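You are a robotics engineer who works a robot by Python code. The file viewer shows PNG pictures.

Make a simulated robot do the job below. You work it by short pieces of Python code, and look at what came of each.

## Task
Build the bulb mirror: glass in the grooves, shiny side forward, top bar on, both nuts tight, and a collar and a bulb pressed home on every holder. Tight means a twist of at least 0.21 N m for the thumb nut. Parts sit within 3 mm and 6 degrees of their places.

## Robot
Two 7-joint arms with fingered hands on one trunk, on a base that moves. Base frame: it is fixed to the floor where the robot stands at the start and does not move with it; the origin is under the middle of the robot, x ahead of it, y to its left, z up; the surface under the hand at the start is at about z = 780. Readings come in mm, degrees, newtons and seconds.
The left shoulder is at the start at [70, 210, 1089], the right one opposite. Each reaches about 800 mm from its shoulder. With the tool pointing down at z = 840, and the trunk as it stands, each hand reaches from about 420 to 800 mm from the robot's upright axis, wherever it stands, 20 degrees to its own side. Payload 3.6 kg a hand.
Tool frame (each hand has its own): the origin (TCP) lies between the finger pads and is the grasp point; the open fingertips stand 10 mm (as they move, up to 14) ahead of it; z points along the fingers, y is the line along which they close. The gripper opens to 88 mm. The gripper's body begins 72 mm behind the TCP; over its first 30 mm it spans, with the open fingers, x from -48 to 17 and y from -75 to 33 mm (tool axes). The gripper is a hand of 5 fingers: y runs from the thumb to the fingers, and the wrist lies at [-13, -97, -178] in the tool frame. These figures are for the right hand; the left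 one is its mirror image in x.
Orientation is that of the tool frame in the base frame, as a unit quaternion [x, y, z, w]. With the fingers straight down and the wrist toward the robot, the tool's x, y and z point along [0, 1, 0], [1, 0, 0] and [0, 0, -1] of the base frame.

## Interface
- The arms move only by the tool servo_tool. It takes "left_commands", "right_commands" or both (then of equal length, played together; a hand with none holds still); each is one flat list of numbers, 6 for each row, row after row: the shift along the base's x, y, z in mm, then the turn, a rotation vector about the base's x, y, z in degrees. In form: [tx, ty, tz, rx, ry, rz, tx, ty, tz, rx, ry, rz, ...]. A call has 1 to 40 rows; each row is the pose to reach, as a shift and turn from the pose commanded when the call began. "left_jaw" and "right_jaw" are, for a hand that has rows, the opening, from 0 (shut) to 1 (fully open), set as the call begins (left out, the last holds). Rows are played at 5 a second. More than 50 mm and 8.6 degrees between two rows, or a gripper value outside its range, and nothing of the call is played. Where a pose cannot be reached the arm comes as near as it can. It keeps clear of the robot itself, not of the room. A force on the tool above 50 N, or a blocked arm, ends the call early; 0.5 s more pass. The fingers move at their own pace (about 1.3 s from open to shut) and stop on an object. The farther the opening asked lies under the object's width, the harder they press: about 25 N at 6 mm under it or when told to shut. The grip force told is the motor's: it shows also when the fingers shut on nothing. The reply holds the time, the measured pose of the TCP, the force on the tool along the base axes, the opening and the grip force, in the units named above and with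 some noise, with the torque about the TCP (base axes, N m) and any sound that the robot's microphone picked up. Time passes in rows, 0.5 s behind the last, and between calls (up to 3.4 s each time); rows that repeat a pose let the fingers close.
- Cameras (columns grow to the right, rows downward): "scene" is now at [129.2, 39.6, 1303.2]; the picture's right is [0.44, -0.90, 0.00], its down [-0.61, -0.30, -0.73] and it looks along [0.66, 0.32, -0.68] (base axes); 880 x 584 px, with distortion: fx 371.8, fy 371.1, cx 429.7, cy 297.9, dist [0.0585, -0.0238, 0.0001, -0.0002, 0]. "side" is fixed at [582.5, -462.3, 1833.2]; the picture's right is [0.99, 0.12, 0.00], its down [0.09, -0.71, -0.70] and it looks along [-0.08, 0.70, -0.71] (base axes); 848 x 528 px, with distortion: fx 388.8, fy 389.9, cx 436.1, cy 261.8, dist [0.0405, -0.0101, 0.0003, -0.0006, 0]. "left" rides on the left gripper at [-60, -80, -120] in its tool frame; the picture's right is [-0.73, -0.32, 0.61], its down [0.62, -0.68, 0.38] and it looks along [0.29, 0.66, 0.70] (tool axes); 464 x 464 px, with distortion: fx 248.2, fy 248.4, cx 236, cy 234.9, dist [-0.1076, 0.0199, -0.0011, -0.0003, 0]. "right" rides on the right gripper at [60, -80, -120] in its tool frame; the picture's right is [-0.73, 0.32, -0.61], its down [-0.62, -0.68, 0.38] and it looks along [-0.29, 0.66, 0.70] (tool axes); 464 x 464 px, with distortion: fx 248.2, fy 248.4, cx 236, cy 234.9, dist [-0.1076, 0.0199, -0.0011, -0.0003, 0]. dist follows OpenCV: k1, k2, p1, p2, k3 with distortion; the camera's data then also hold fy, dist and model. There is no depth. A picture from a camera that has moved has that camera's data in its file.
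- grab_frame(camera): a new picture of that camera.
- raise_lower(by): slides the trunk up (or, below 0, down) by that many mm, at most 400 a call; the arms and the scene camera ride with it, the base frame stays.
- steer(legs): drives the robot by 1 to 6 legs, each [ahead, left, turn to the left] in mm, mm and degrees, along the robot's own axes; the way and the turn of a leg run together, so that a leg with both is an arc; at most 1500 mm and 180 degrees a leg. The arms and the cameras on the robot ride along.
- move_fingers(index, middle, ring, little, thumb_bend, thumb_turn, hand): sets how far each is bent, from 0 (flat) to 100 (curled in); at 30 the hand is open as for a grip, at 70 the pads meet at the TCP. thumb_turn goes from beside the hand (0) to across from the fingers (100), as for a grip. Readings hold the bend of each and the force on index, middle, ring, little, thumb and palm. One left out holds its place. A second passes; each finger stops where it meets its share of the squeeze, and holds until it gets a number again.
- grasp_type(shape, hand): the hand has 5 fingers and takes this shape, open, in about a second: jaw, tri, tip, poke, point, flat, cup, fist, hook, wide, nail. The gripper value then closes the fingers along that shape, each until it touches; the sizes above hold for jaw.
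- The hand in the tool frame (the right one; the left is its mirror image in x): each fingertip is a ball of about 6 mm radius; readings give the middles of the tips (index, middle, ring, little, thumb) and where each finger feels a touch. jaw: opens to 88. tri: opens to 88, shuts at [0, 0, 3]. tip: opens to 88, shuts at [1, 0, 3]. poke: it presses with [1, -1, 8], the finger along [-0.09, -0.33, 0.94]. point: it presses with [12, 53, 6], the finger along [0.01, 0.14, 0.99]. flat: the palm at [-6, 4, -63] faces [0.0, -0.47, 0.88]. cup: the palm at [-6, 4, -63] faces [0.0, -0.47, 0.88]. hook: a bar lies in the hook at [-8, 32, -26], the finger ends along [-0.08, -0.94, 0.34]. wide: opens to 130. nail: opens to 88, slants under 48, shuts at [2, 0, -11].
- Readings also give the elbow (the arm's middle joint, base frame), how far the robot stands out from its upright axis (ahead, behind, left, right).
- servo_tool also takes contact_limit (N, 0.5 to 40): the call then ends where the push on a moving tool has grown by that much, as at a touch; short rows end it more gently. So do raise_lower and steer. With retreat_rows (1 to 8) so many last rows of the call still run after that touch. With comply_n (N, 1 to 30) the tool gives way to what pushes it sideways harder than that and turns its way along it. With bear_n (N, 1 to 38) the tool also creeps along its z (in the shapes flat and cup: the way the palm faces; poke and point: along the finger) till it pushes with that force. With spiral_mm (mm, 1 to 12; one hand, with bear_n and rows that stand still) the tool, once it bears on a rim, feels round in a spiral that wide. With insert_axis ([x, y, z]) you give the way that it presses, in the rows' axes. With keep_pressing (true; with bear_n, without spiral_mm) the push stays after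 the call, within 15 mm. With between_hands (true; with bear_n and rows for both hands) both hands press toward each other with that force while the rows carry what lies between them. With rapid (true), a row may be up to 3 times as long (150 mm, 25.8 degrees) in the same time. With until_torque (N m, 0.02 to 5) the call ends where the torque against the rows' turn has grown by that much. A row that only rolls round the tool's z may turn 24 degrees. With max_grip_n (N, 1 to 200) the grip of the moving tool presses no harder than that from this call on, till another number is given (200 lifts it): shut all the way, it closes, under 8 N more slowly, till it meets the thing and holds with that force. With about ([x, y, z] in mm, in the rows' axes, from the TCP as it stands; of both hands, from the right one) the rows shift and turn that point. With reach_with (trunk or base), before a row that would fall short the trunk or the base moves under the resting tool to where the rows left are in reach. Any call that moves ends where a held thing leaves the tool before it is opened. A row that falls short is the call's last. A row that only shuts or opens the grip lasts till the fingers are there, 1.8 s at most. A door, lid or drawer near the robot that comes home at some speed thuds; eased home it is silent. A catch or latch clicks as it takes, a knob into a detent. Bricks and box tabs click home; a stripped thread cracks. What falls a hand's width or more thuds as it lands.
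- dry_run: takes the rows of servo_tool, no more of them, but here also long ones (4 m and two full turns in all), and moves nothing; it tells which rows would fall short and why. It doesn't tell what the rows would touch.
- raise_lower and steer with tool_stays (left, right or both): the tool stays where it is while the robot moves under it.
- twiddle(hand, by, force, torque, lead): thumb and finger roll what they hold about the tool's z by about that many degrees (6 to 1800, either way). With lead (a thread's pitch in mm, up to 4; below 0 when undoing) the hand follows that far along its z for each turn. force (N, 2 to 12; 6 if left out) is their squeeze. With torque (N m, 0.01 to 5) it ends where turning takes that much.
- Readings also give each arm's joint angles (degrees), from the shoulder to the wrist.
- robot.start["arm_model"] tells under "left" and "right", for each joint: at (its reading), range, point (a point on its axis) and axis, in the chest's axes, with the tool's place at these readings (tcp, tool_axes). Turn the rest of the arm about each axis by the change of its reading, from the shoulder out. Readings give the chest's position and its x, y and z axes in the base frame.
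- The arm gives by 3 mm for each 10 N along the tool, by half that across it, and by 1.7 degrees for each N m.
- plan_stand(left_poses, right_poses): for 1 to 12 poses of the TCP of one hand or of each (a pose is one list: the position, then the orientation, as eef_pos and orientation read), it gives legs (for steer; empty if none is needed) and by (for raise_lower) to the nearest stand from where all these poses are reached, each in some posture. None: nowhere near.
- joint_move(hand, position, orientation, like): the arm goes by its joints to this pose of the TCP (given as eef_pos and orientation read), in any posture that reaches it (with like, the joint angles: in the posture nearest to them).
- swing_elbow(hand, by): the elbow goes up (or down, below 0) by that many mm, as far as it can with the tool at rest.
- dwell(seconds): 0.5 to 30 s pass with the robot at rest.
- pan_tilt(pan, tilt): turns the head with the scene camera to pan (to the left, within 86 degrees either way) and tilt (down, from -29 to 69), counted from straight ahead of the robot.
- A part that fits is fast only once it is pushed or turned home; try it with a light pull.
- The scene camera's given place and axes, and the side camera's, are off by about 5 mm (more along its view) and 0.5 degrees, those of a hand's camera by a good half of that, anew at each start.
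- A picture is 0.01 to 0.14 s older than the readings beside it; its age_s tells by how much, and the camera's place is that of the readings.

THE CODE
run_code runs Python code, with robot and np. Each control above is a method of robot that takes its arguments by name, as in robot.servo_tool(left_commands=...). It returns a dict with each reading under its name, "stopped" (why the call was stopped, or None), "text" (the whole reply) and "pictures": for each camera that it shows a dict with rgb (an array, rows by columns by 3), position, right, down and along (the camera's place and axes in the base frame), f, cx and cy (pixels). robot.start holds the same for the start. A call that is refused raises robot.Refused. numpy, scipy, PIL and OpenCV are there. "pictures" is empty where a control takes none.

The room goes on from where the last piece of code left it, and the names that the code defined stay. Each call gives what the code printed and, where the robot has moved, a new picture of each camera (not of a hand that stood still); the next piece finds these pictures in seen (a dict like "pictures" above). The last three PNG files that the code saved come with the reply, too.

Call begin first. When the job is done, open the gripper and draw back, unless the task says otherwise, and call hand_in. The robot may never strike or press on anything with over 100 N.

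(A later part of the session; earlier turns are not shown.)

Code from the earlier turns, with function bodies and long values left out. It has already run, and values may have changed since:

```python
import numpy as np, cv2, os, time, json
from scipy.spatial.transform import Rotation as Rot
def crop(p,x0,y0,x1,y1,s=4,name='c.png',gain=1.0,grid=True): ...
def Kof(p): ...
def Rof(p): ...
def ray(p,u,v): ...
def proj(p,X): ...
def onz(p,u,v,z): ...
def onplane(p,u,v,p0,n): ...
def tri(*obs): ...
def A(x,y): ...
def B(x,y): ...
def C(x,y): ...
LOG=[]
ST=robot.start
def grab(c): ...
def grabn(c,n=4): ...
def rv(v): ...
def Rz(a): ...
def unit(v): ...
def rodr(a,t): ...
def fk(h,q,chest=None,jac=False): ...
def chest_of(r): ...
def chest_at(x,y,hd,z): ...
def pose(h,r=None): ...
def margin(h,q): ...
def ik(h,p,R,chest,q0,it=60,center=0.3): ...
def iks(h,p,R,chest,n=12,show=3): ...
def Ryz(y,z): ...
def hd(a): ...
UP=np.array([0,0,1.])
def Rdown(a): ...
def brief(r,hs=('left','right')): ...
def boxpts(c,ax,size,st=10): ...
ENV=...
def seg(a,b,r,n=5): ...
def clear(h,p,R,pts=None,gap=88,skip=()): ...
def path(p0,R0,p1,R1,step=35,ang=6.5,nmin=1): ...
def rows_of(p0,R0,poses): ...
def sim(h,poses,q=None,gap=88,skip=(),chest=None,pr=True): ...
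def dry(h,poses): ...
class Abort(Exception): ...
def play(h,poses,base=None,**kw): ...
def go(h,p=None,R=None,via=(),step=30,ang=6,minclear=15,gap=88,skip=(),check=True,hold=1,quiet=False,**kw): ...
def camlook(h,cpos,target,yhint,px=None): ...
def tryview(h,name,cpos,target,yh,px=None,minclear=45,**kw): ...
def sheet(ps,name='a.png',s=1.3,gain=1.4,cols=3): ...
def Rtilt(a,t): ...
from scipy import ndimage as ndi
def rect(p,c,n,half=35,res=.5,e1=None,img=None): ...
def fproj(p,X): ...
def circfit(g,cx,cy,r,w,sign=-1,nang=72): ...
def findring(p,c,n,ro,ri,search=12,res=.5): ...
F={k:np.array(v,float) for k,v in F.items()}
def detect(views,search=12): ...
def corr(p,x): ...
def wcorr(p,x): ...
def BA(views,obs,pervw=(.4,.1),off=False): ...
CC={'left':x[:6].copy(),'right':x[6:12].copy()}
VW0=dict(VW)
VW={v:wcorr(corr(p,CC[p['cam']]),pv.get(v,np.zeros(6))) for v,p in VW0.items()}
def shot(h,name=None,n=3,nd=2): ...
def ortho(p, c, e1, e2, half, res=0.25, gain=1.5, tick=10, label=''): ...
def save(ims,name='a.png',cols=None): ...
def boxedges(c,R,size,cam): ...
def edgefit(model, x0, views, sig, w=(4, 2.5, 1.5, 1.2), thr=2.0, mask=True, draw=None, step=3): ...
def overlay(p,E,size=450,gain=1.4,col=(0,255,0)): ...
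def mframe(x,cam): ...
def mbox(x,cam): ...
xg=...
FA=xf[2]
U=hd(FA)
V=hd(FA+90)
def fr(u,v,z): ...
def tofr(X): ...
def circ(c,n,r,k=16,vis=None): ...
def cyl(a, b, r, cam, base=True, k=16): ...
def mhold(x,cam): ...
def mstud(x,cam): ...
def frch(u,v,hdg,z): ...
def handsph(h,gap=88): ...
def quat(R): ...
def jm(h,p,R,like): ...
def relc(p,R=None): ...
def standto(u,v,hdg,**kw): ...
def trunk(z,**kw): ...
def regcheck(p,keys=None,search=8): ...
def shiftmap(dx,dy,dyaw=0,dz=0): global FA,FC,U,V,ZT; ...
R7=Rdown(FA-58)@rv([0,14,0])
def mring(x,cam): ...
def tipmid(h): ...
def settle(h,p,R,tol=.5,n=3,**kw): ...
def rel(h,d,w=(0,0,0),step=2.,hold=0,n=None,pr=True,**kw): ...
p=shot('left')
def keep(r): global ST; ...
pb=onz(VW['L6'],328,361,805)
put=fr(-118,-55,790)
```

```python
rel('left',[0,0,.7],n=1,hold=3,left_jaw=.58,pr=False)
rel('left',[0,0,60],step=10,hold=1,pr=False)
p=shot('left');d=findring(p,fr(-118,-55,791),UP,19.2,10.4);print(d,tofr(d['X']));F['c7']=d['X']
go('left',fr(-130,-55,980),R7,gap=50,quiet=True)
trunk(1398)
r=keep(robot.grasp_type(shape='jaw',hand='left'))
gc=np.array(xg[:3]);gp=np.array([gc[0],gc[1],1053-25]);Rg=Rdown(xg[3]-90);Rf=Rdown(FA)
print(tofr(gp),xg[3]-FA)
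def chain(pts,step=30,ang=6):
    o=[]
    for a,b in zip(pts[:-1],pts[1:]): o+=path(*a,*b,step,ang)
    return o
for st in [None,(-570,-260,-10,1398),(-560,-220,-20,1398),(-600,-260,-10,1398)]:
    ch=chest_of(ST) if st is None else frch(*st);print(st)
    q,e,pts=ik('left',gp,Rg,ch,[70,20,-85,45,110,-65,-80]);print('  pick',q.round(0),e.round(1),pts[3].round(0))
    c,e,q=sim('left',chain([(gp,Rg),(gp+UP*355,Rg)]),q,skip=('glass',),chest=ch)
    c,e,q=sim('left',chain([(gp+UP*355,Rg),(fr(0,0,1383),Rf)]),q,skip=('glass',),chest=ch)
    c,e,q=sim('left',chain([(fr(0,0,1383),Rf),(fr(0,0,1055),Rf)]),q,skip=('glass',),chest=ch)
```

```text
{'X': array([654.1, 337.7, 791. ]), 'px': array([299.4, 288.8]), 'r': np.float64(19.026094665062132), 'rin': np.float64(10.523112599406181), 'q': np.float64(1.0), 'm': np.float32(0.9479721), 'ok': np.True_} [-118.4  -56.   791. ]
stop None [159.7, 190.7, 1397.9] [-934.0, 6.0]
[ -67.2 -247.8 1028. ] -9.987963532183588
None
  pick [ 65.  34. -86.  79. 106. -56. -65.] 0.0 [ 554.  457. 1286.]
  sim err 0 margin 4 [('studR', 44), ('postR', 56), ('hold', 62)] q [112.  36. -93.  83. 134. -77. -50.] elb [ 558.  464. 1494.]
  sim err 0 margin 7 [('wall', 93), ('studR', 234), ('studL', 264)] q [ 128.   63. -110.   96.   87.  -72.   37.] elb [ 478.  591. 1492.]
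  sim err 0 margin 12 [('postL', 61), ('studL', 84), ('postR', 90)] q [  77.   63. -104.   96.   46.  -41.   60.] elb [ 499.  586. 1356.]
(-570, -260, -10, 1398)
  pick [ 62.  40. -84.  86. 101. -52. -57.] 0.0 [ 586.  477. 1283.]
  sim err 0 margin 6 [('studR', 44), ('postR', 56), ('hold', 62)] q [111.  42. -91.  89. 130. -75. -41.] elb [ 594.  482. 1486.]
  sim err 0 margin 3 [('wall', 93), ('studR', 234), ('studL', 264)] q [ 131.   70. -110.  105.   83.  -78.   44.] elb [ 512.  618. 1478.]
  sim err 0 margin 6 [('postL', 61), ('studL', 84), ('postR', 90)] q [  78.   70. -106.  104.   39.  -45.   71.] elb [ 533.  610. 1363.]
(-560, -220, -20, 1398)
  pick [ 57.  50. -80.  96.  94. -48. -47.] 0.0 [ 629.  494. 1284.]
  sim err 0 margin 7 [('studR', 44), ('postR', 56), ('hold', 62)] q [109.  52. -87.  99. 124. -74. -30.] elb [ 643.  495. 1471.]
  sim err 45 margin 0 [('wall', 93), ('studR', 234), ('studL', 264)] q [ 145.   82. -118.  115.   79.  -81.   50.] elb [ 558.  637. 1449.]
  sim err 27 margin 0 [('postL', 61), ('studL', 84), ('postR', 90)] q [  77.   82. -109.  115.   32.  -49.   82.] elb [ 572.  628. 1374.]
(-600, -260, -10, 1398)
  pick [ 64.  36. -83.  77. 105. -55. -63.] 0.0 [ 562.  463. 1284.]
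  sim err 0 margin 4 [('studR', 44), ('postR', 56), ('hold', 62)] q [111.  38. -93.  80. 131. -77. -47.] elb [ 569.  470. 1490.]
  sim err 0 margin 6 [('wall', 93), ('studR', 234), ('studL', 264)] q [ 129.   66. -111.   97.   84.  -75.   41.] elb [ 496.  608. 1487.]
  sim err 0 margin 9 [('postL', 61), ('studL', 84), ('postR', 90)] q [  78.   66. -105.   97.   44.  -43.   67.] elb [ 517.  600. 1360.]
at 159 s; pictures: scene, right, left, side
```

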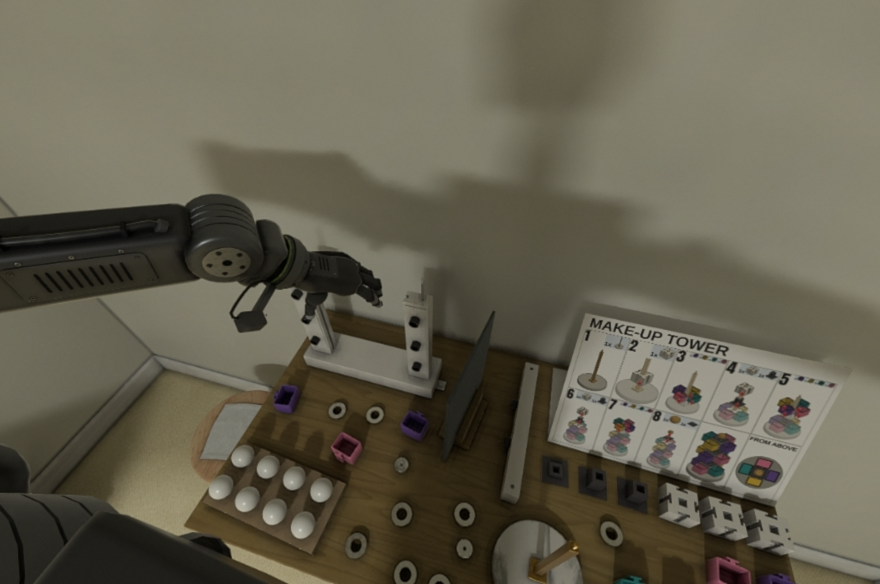

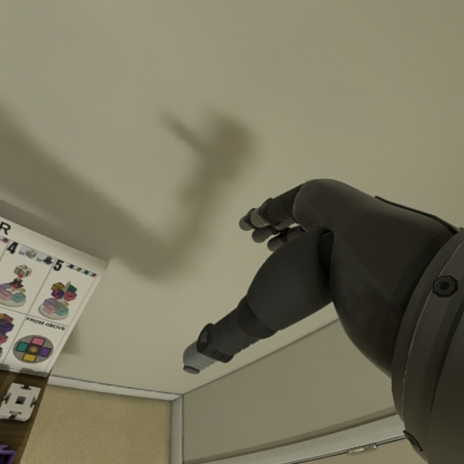

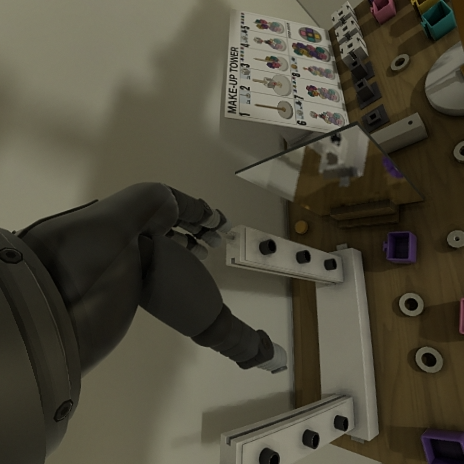

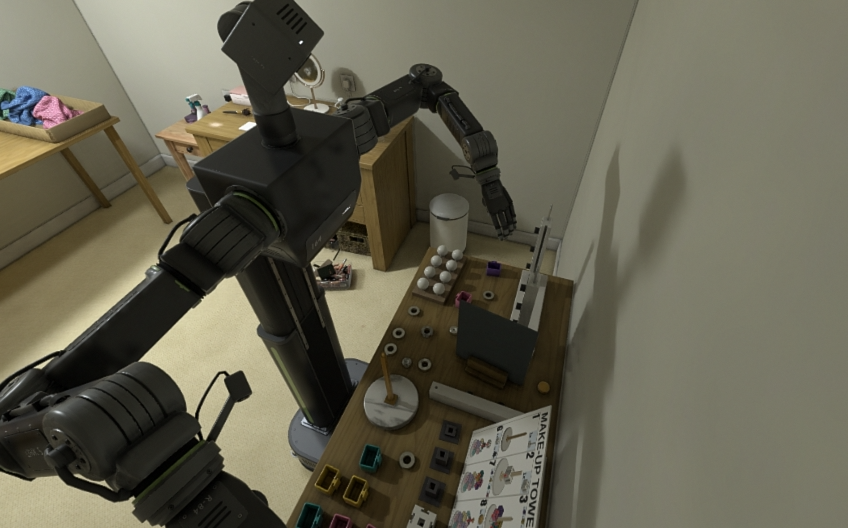

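```python
r=keep(robot.grasp_type(shape='tri',hand='left'))
go('left',gp+UP*90,Rg,via=[(fr(-130,-100,1230),Rdown(FA-75))],gap=50,left_jaw=.5,max_grip_n=200)
p=shot('left','G1')
xg2=edgefit(mbox,xg,[p],[3,3,.1,1,.1,.1,.01,.01,.01],draw='a.png');print(xg2-xg)
print(dry('left',chain([pose('left'),(gp,Rg),(gp+UP*350,Rg),(fr(0,0,1378),Rf),(fr(0,0,1055),Rf)],50,8))['text'])
```

```text
sim err 0 margin 17 [('glass', 61), ('postR', 80), ('studR', 81)] q [ 80.  38. -94.  88. 114. -56. -59.] elb [ 567.  473. 1352.]
  arrived err 1.7 mm 0.2 deg
t=164 stop=None
 L p=[ 663.7  140.2 1116.7] y=[-0.373, -0.928, 0.001] z=[-0.004, 0.001, -1.0] F=[-0.3, 1.4, 0.5] T=[0.01, 0.0, -0.02] gap=44.1 gf=0.2 ff=[0.0, 0.0, 0.1, 0.0, 0.0, 0.0]
    q=[86, 38, -103, 89, 120, -51, -61] elb=[571, 472, 1375]
edgefit n [223] med 0.07 x [663.33, 137.07, 922.59, -21.85, -0.16, -0.01, 212.05, 5.35, 258.44]
[-1.3 -2.5 -1.3  0.  -0.1  0.  -0.  -0.  -0. ]
every row is in reach
left fingertips at the last pose, as now bent (base frame): [[808.0, 355.0, 1052.0], [811.0, 369.0, 1052.0], [781.0, 389.0, 1101.0], [782.0, 399.0, 1107.0], [754.0, 374.0, 1053.0]]
at 165 s; pictures: scene, left, side, a.png
```

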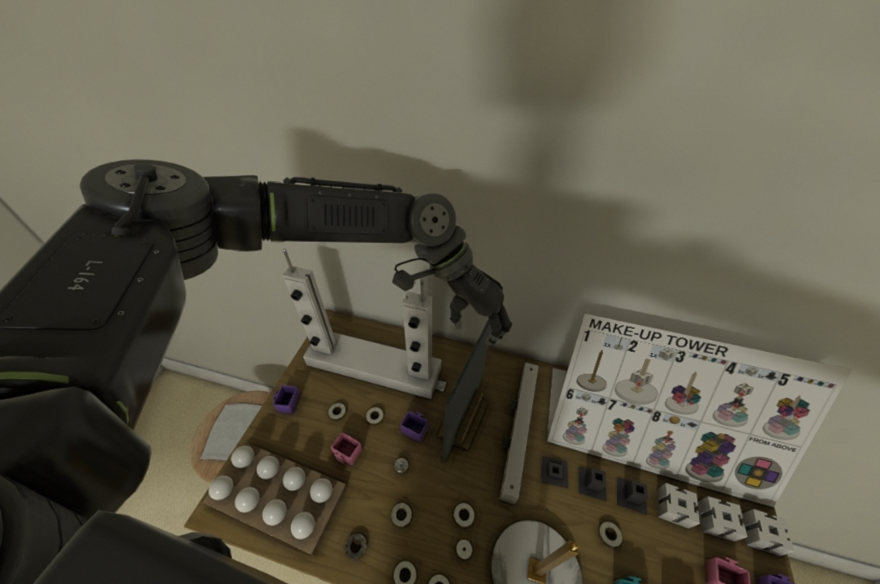

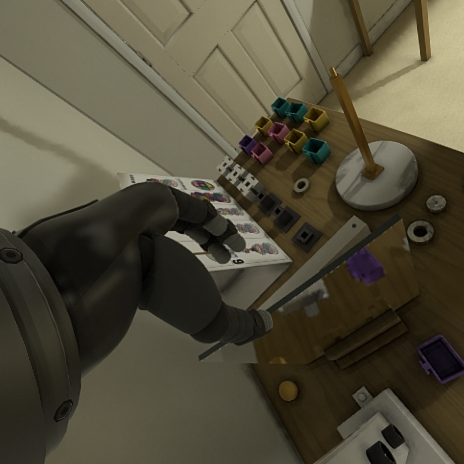

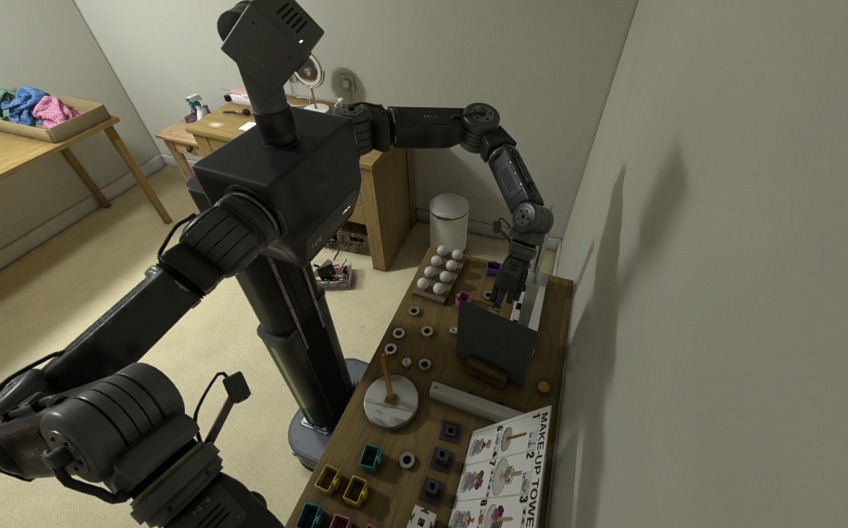

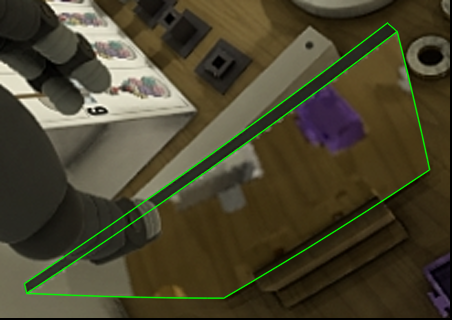

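```python
shiftmap(-1.3,-1.8,.05)
gp=np.array([xg2[0],xg2[1],1052.3-20]);Rg=Rdown(xg2[3]-90)
go('left',gp,Rg,step=8,check=False,contact_limit=4,left_jaw=.3)
settle('left',gp,Rg,tol=.9,n=2)
def meanF(h,s=1.5):
    r=keep(robot.dwell(seconds=s));return np.array(r[h+'_mean force'])
F0=meanF('left');print(F0)
r=rel('left',[0,0,0],n=1,hold=6,left_jaw=0);print(r['left_fingertips'],r.get('left_touch'))
r=rel('left',[0,0,8],step=2,hold=3);print(r['left_fingertips'],r.get('left_touch'),meanF('left'))
```

```text
map [780.18, 366.38, 0.0] -11.83
  arrived err 2.1 mm 0.2 deg
t=169 stop=None
 L p=[ 664.6  135.5 1032.8] y=[-0.371, -0.929, -0.004] z=[0.001, 0.004, -1.0] F=[-0.1, 0.6, 0.4] T=[0.03, 0.01, 0.0] gap=25.6 gf=0.0 ff=[0.0, 0.0, 0.0, 0.0, 0.1, 0.1]
    q=[78, 34, -106, 81, 120, -46, -68] elb=[570, 451, 1334]
  settle e [0.73, -0.33, 1.1] [-0.23, 0.04, -0.12]
[0.1 0.1 0.1]
t=176 stop=None
 L p=[ 662.8  137.9 1032.5] y=[-0.377, -0.926, 0.001] z=[0.004, -0.003, -1.0] F=[0.2, 0.2, -0.6] T=[-0.02, 0.01, 0.04] gap=0.1 gf=24.9 ff=[13.8, 9.8, 0.0, 0.0, 23.4, 0.0]
    q=[77, 34, -105, 81, 120, -46, -70] elb=[571, 456, 1330]
[[-7.2, 5.2, 4.2], [6.6, 5.5, 1.9], [21.9, -4.0, -53.5], [29.8, -6.6, -57.8], [0.3, -6.8, 2.8]] [[-8.1, 1.9, 4.2], [6.7, 1.3, 2.3], None, None, [-0.4, -3.7, 1.9]]
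t=178 stop=None
 L p=[ 662.8  138.2 1040.6] y=[-0.377, -0.926, 0.001] z=[0.004, -0.003, -1.0] F=[0.0, -0.4, -5.4] T=[-0.03, -0.02, 0.02] gap=0.1 gf=24.9 ff=[12.6, 9.8, 0.1, 0.1, 22.3, 0.0]
    q=[78, 35, -105, 82, 120, -46, -68] elb=[571, 455, 1336]
[[-7.2, 5.2, 4.2], [6.5, 5.0, 3.2], [21.9, -4.0, -53.5], [31.0, -5.7, -58.6], [0.3, -6.8, 2.8]] [[-8.0, 1.6, 3.9], [8.3, 2.2, 3.0], None, None, [-0.2, -3.6, 1.7]] [-0.3  0.  -5.1]
at 179 s; pictures: scene, left, side
```

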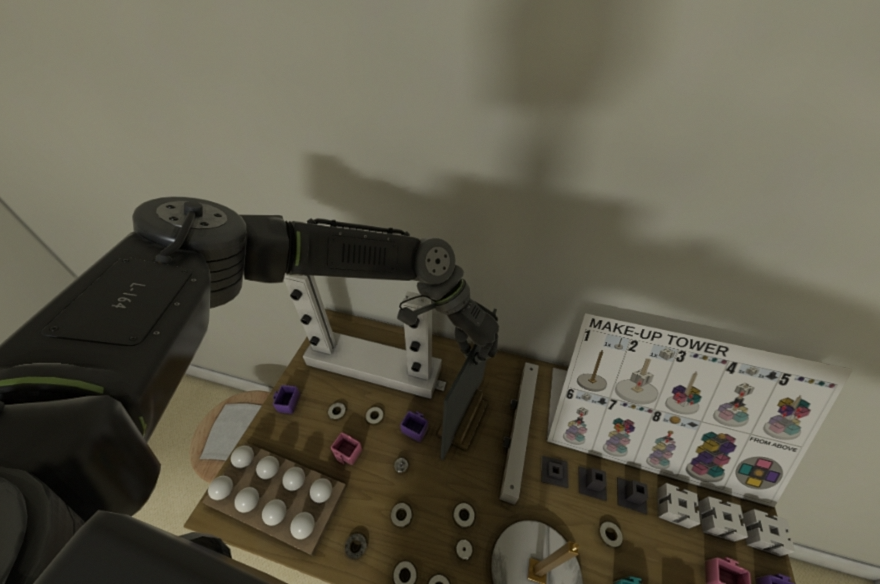

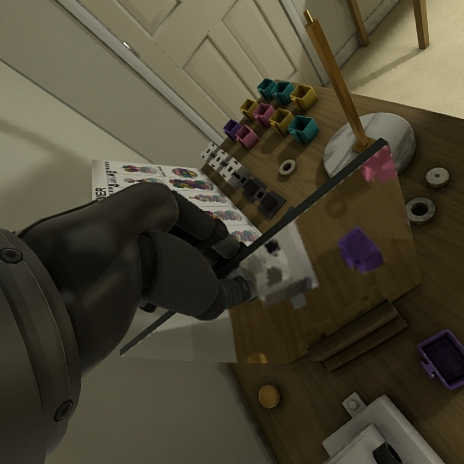

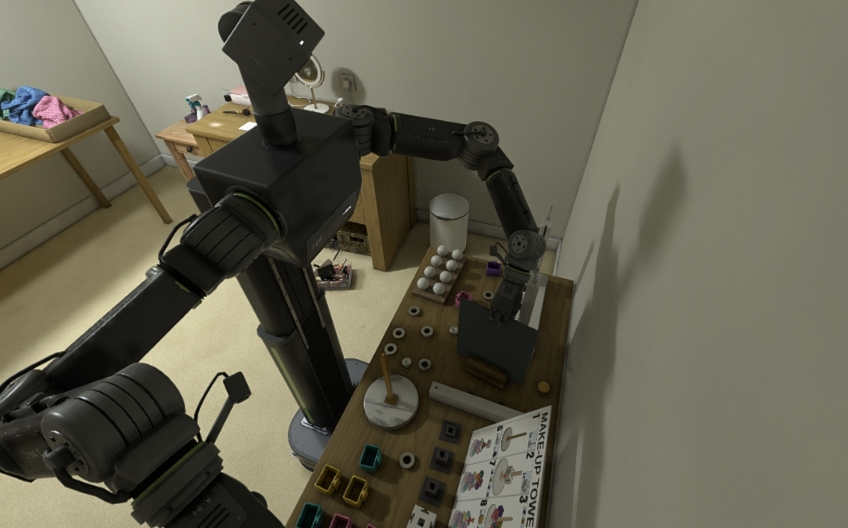

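```python
def toolview(p):
    # the picture with its camera expressed in the tool frame (fixed mount)
    h=p['cam'];t,Rc=CAMT[h];q=dict(p);q['position']=t;q['right'],q['down'],q['along']=Rc.T;return q
CAMT={}
for h in ('left','right'):
    ps=[p for p in VW0.values() if p['cam']==h]
    t=np.mean([p['Rt'].T@(p['position']-p['tcp']) for p in ps],0);Rc=Rot.from_matrix([p['Rt'].T@Rof(p) for p in ps]).mean().as_matrix()
    CAMT[h]=(t+Rc@CC[h][:3],Rc@rv(CC[h][3:]));print(h,t,CAMT[h][0])
def mgt(x,cam):   # glass in the tool frame; x[:3] is the middle of the top edge
    R=rv(x[3:6]);return boxedges(np.array(x[:3])+R[:,2]*129.2,R,(212,5.3,258.4),cam)
p=shot('left');g1=edgefit(mgt,[0,-.7,-20,0,0,0],[toolview(p)],[3,2,3,1,1,1],draw='a.png')
keep(robot.dwell(seconds=15))
p=shot('left');g2=edgefit(mgt,g1,[toolview(p)],[3,2,3,1,1,1])
if abs(g2[2]-g1[2])<1:
    rel('left',[0,0,55],step=5,hold=3);print(meanF('left'))
    p=shot('left');g3=edgefit(mgt,g2,[toolview(p)],[3,2,3,1,1,1],draw='b.png')
```

```text
left [ -60.   -79.2 -120.5] [ -61.1  -82.5 -120.6]
right [  59.4  -79.1 -120.2] [  58.3  -82.4 -121.6]
edgefit n [237] med 0.08 x [-0.75, -0.53, -20.2, 0.15, -0.17, 1.15]
edgefit n [236] med 0.07 x [-0.06, -0.52, -20.12, 0.17, -0.32, 1.29]
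t=199 stop=None
 L p=[ 664.4  138.4 1096.2] y=[-0.379, -0.925, 0.002] z=[0.002, -0.002, -1.0] F=[-0.4, 0.3, -4.7] T=[0.0, 0.0, -0.01] gap=0.1 gf=25.4 ff=[10.0, 13.3, 0.0, 0.0, 23.3, 0.0]
    q=[84, 37, -104, 88, 120, -50, -63] elb=[573, 469, 1366]
[ 0.2 -0.1 -5.4]
edgefit n [90] med 0.48 x [1.93, -1.97, -21.49, 0.18, -0.9, 3.07]
at 202 s; pictures: scene, left, side, a.png, b.png
```

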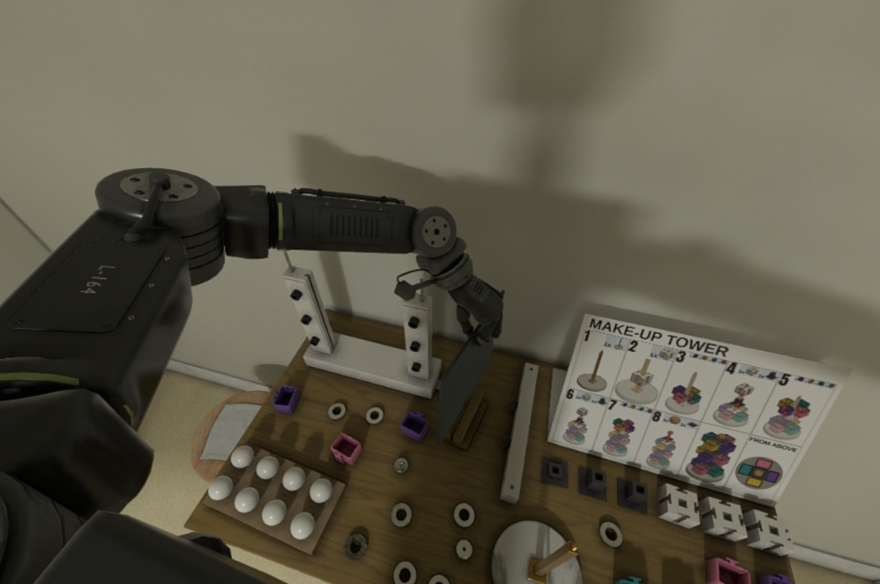

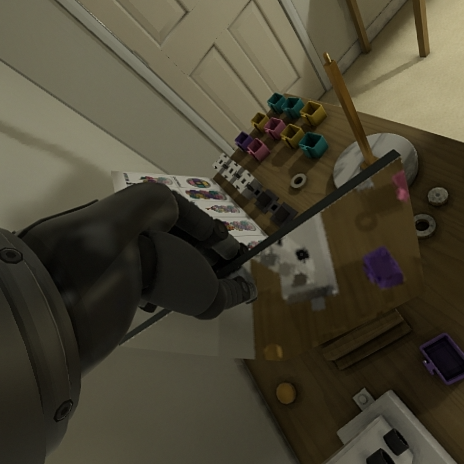

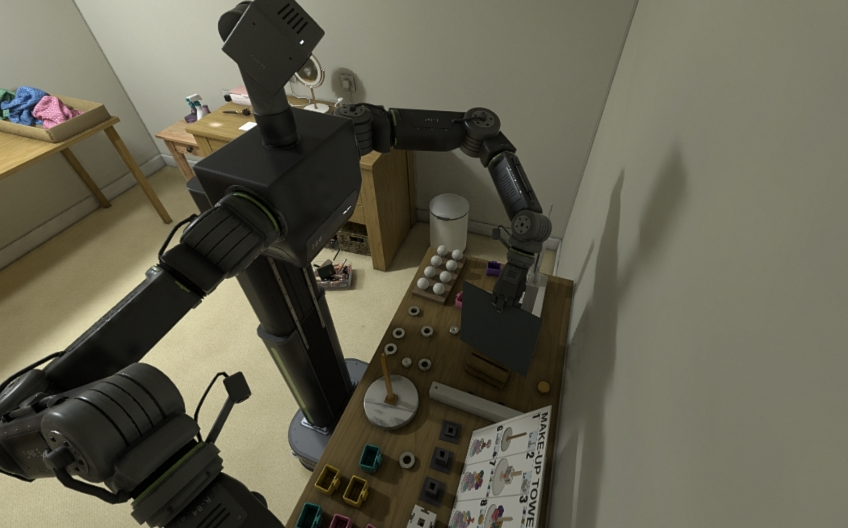

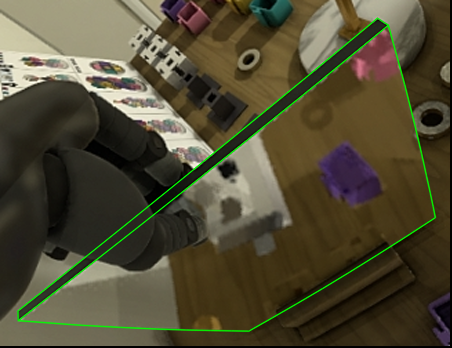

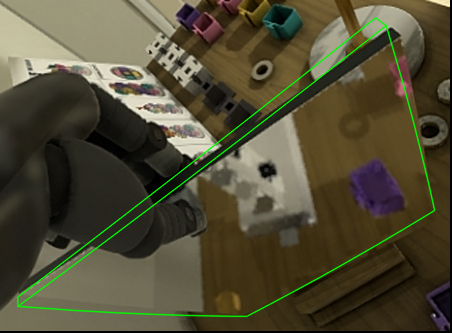

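```python
for k in range(3):
    p=shot('left');g3=edgefit(mgt,[0,-.5,-20,0,-.3,7] if k==0 else g3,[toolview(p)],[3,2,3,2,2,3],w=(7,5,3,2,1.2),draw='a.png')
    print(ST['left_fingertips'],ST['left_finger forces']);keep(robot.dwell(seconds=4))
```

```text
edgefit n [253] med 0.09 x [-0.39, -0.81, -19.66, 0.69, 0.67, 5.67]
[[-8.4, 4.5, 1.9], [8.1, 5.4, 3.0], [20.7, -3.0, -55.0], [31.2, -5.4, -58.6], [0.3, -7.3, 2.0]] [12.0, 10.6, 0.0, 0.0, 22.4, 0.0]
edgefit n [245] med 0.08 x [-0.45, -0.8, -19.63, 0.71, 0.78, 5.64]
[[-8.4, 4.5, 1.9], [8.1, 5.4, 3.0], [20.7, -3.0, -55.0], [31.2, -5.4, -58.6], [0.3, -7.3, 2.0]] [12.0, 10.6, 0.0, 0.0, 22.4, 0.1]
edgefit n [158] med 0.16 x [-12.18, 18.36, 8.86, 3.86, 2.67, -0.99]
[[-7.6, 4.2, 2.7], [8.4, 4.2, 2.3], [20.7, -3.0, -55.0], [31.2, -5.4, -58.6], [-0.4, -8.4, 2.1]] [13.3, 10.6, 0.0, 0.0, 23.7, 0.1]
at 217 s; pictures: scene, side, a.png
```

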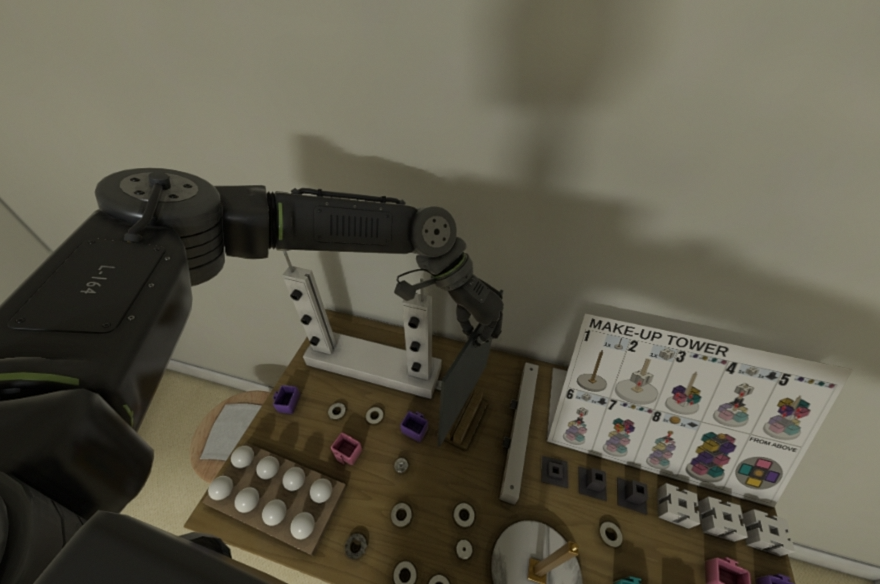

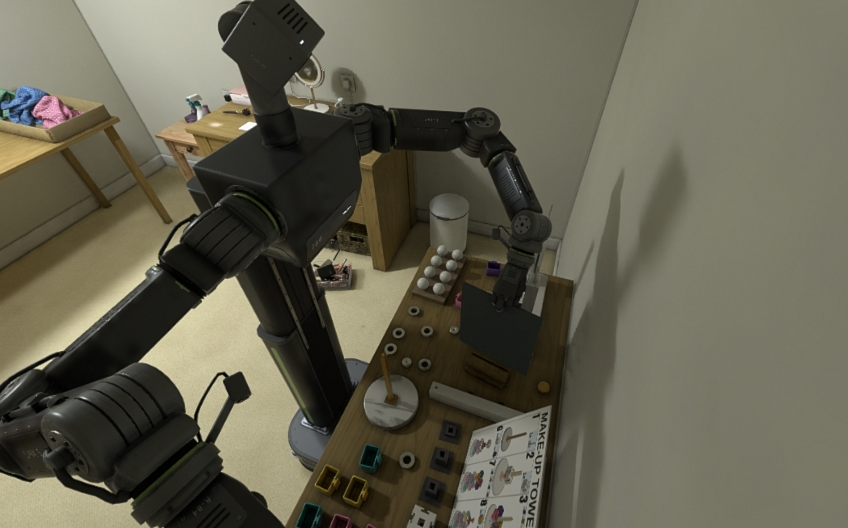

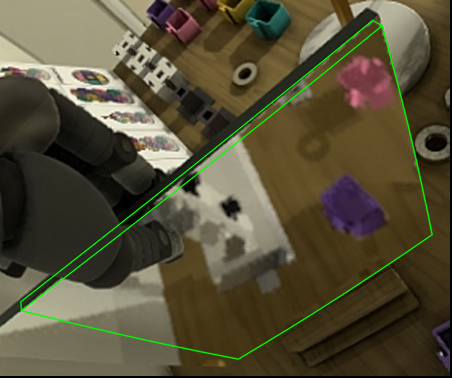

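```python
import io,contextlib
def quiet(f,*a,**k):
    with contextlib.redirect_stdout(io.StringIO()) as s: o=f(*a,**k)
    return o,s.getvalue()
def edgescore(p,E):
    g=ndi.gaussian_filter(p['rgb'].astype(np.float32),(.8,.8,0));gx=ndi.sobel(g,1).mean(2)/8;gy=ndi.sobel(g,0).mean(2)/8
    return gx,gy
def glassfit(p,x0=None,draw=None):
    q=toolview(p);gx,gy=edgescore(q,None);x0=np.array([-.4,-.8,-19.7,.5,.5,0] if x0 is None else x0,float);best=(-1,None)
    for yaw in np.arange(-14,14,.5):
        for dy in np.arange(-3,3.1,.75):
            x=x0.copy();x[5]=yaw;x[1]=dy-1;R=rv(x[3:6]);sc=0
            for sy in (-2.6,2.6):
                uv=fproj(q,x[:3]+np.outer(np.linspace(-104,-22,30),R[:,0])+sy*R[:,1]);t=unit(uv[-1]-uv[0]);n=np.array([-t[1],t[0]])
                sc+=np.sign(sy)*np.mean(ndi.map_coordinates(gx,[uv[:,1],uv[:,0]],order=1)*n[0]+ndi.map_coordinates(gy,[uv[:,1],uv[:,0]],order=1)*n[1])
            if abs(sc)>best[0]: best=(abs(sc),x)
    x,s=quiet(edgefit,mgt,best[1],[q],[2,2,2,2,2,2],w=(4,2.5,1.5,1.2),draw=draw);return x,s.strip()
for k in range(10):
    r=keep(robot.dwell(seconds=3));p=grabn('left',1);x,s=glassfit(p,draw='a.png' if k==9 else None)
    print(r['t'],s,[r['left_fingertips'][i][1] for i in (0,1,4)],r['left_finger forces'],r['left_bend'])
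```

```text
220.0 edgefit n [196] med 0.09 x [-3.47, 6.69, -12.94, 1.11, 1.29, -6.7] [5.6, 3.8, -6.8] [14.0, 9.6, 0.1, 0.0, 23.3, 0.0] [68.0, 71.0, 100.0, 100.0, 69.0, 100.0]
223.0 edgefit n [229] med 0.08 x [-0.12, 0.26, -19.42, 2.32, 0.82, 5.26] [4.4, 6.0, -7.1] [11.4, 11.9, 0.0, 0.0, 23.1, 0.0] [70.0, 70.0, 100.0, 100.0, 69.0, 100.0]
226.0 edgefit n [273] med 0.09 x [0.04, 0.29, -19.39, 2.18, 1.18, 2.62] [5.2, 5.4, -7.1] [12.0, 11.1, 0.1, 0.1, 22.9, 0.0] [70.0, 70.0, 100.0, 100.0, 69.0, 100.0]
229.0 edgefit n [252] med 0.07 x [0.2, 0.22, -19.42, 2.2, 1.05, 3.55] [4.5, 5.4, -6.4] [11.6, 11.2, 0.0, 0.1, 22.7, 0.1] [70.0, 70.0, 100.0, 100.0, 69.0, 100.0]
232.0 edgefit n [259] med 0.07 x [0.25, 0.21, -19.45, 2.23, 1.0, 3.57] [4.5, 5.4, -6.4] [11.6, 11.3, 0.0, 0.1, 22.6, 0.1] [70.0, 70.0, 100.0, 100.0, 69.0, 100.0]
235.0 edgefit n [237] med 0.08 x [-0.89, -0.63, -19.35, 1.12, 2.25, 3.81] [4.7, 4.7, -7.7] [10.6, 11.8, 0.1, 0.0, 22.6, 0.1] [70.0, 71.0, 100.0, 100.0, 69.0, 100.0]
238.0 edgefit n [261] med 0.08 x [-0.72, -0.65, -19.2, 0.81, 1.53, 3.95] [4.7, 4.7, -6.9] [10.6, 12.2, 0.0, 0.0, 22.7, 0.0] [70.0, 71.0, 100.0, 100.0, 69.0, 100.0]
241.0 edgefit n [257] med 0.08 x [-0.73, -0.6, -19.17, 0.9, 1.36, 3.93] [4.7, 4.7, -8.0] [10.8, 12.0, 0.1, 0.0, 22.6, 0.1] [70.0, 71.0, 100.0, 100.0, 69.0, 100.0]
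244.0 edgefit n [263] med 0.09 x [-0.72, -0.2, -19.3, 1.14, 1.54, 1.24] [5.5, 5.6, -6.7] [11.8, 11.3, 0.0, 0.0, 23.0, 0.0] [70.0, 71.0, 100.0, 100.0, 69.0, 100.0]
247.0 edgefit n [171] med 0.19 x [-0.28, -1.57, -20.07, 0.47, -0.1, 6.24] [3.1, 5.4, -6.7] [11.4, 12.0, 0.0, 0.1, 23.3, 0.1] [70.0, 70.0, 100.0, 100.0, 69.0, 100.0]
at 247 s; pictures: scene, side, a.png
```

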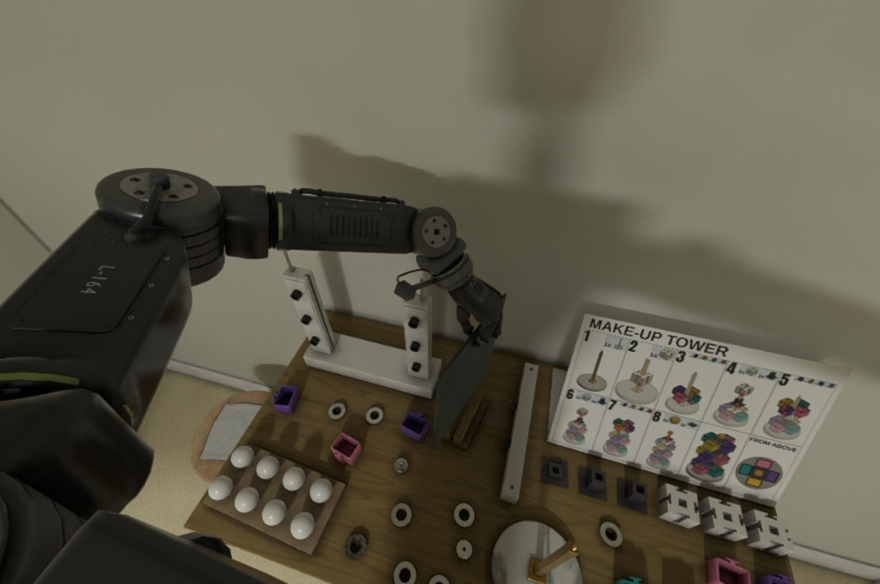

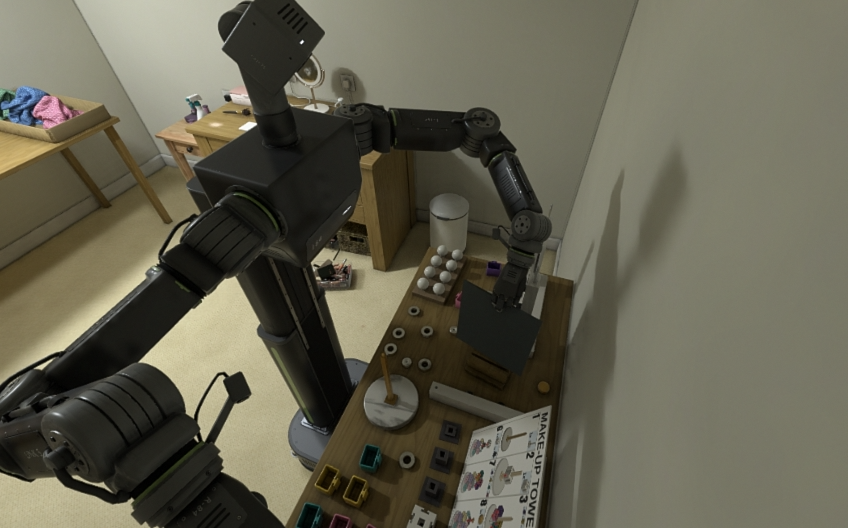

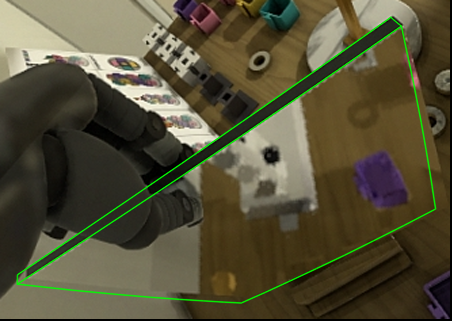

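```python
def fs(h,r): print(r['t'],'tips',[r[h+'_fingertips'][i] for i in (0,1,4)],'ff',r[h+'_finger forces'],'gf',r[h+'_gripper_force'],r[h+'_bend'],r[h+'_shape'])
r=keep(robot.grasp_type(shape='tip',hand='right'))
r=rel('right',[0,0,0],n=1,hold=6,right_jaw=0,pr=False);fs('right',r)
fs('right',keep(robot.dwell(seconds=1)))
r=keep(robot.move_fingers(little=100,hand='right'));fs('right',r)
for i in range(2): fs('right',keep(robot.dwell(seconds=1)))
r=keep(robot.move_fingers(index=75,thumb_bend=75,hand='right'));fs('right',r)
fs('right',keep(robot.dwell(seconds=1)))
r=keep(robot.grasp_type(shape='jaw',hand='right'))
fs('left',r);print(glassfit(grabn('left',1))[1])
```

```text
253.7 tips [[3.9, -10.5, -2.1], [-8.4, -2.7, -42.1], [-5.1, 6.0, -1.1]] ff [0.1, 0.1, 0.0, 0.0, 0.0, 0.0] gf 25.0 [76.0, 95.0, 97.0, 98.0, 72.0, 100.0] tip
254.7 tips [[2.7, -7.1, 0.9], [-8.2, -2.9, -41.2], [-6.0, 2.6, -0.5]] ff [0.0, 0.1, 0.0, 0.1, 0.0, 0.0] gf 24.8 [74.0, 94.0, 95.0, 96.0, 70.0, 100.0] tip
255.7 tips [[2.7, -7.1, 0.9], [-8.0, -3.3, -39.6], [-6.0, 2.6, -0.5]] ff [0.0, 0.0, 0.0, 0.0, 0.1, 0.0] gf 0.0 [74.0, 93.0, 95.0, 100.0, 70.0, 100.0] fingers
256.7 tips [[2.7, -7.1, 0.9], [-8.0, -3.3, -39.6], [-6.0, 2.6, -0.5]] ff [0.1, 0.1, 0.0, 0.1, 0.0, 0.0] gf 0.0 [74.0, 93.0, 95.0, 100.0, 70.0, 100.0] fingers
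257.7 tips [[2.7, -7.1, 0.9], [-8.0, -3.3, -39.6], [-6.1, 2.6, -1.4]] ff [0.0, 0.0, 0.1, 0.1, 0.0, 0.0] gf 0.1 [74.0, 93.0, 95.0, 100.0, 70.0, 100.0] fingers
258.8 tips [[3.9, -5.9, -3.2], [-8.0, -3.3, -39.6], [-3.6, 4.8, -2.0]] ff [0.1, 0.0, 0.0, 0.1, 0.0, 0.1] gf 0.1 [76.0, 93.0, 95.0, 100.0, 77.0, 100.0] fingers
259.8 tips [[3.9, -5.9, -3.2], [-8.0, -3.3, -39.6], [-3.6, 4.8, -2.0]] ff [0.0, 0.1, 0.0, 0.0, 0.1, 0.0] gf 0.0 [76.0, 93.0, 95.0, 100.0, 77.0, 100.0] fingers
260.7 tips [[-8.3, 5.3, 4.5], [7.2, 4.2, 2.4], [-0.2, -7.4, 2.5]] ff [12.1, 11.3, 0.1, 0.0, 23.2, 0.0] gf 25.2 [70.0, 71.0, 100.0, 100.0, 69.0, 100.0] tri
edgefit n [272] med 0.09 x [-1.42, -0.04, -18.25, 1.61, 1.9, 1.35]
at 261 s; pictures: scene, right, side
```

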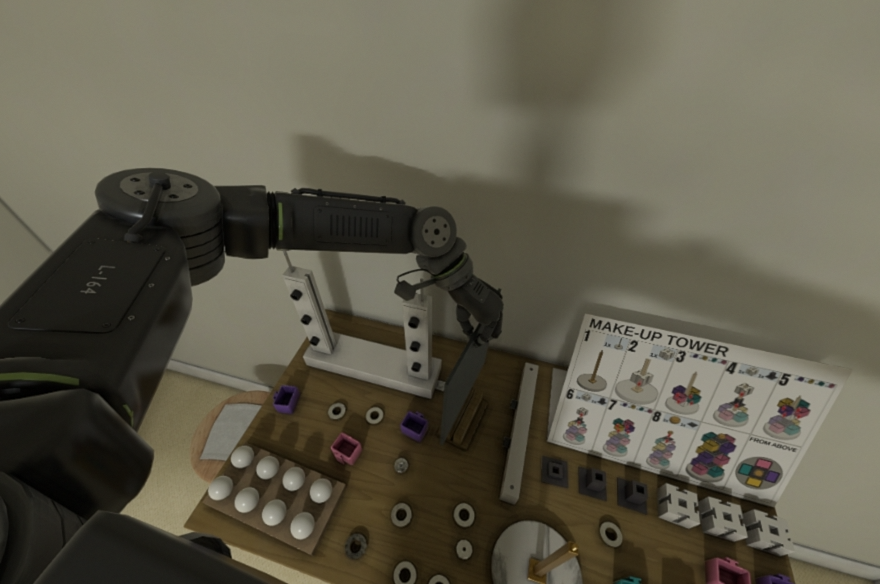

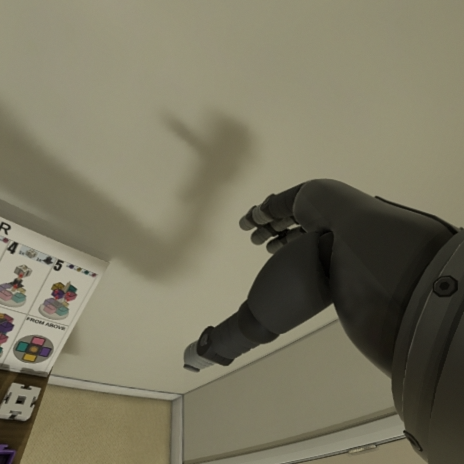

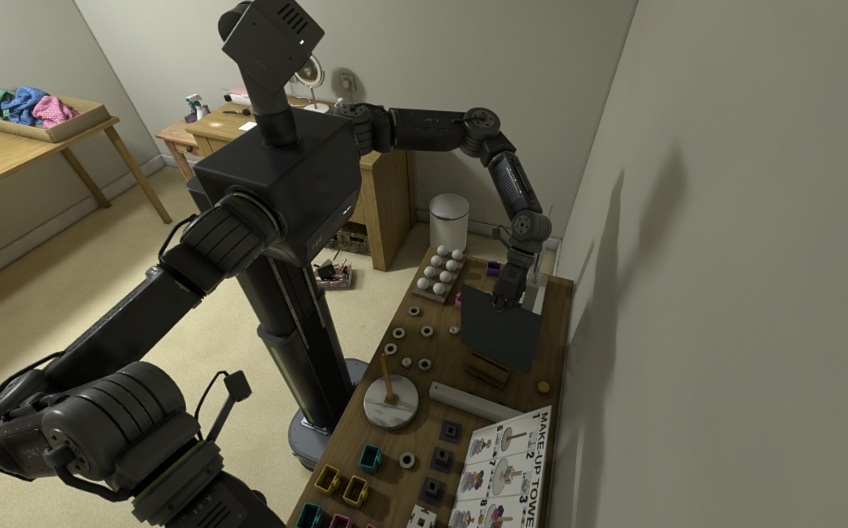

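```python
pL=corr(grabn('left',3),CC['left']);pS=grabn('scene',3)
ga=hd(xg2[3]);gn=hd(xg2[3]+90);g0=np.array([xg2[0],xg2[1],0])
save([ortho(v,g0-ga*50+UP*805,gn,-UP,(50,35),.15,0,5) for v in (pS,VW['R9'],VW['L2'])]+[ortho(v,g0+UP*820,gn,-ga,(50,70),.2,0,10) for v in (pS,pL,VW['L7'])],'a.png',3)
save([crop(pL,310,290,430,390,7,None,2.2),crop(pS,430,380,510,460,8,None,2.2)],'b.png')
```

```text
at 263 s; pictures: b.png
```

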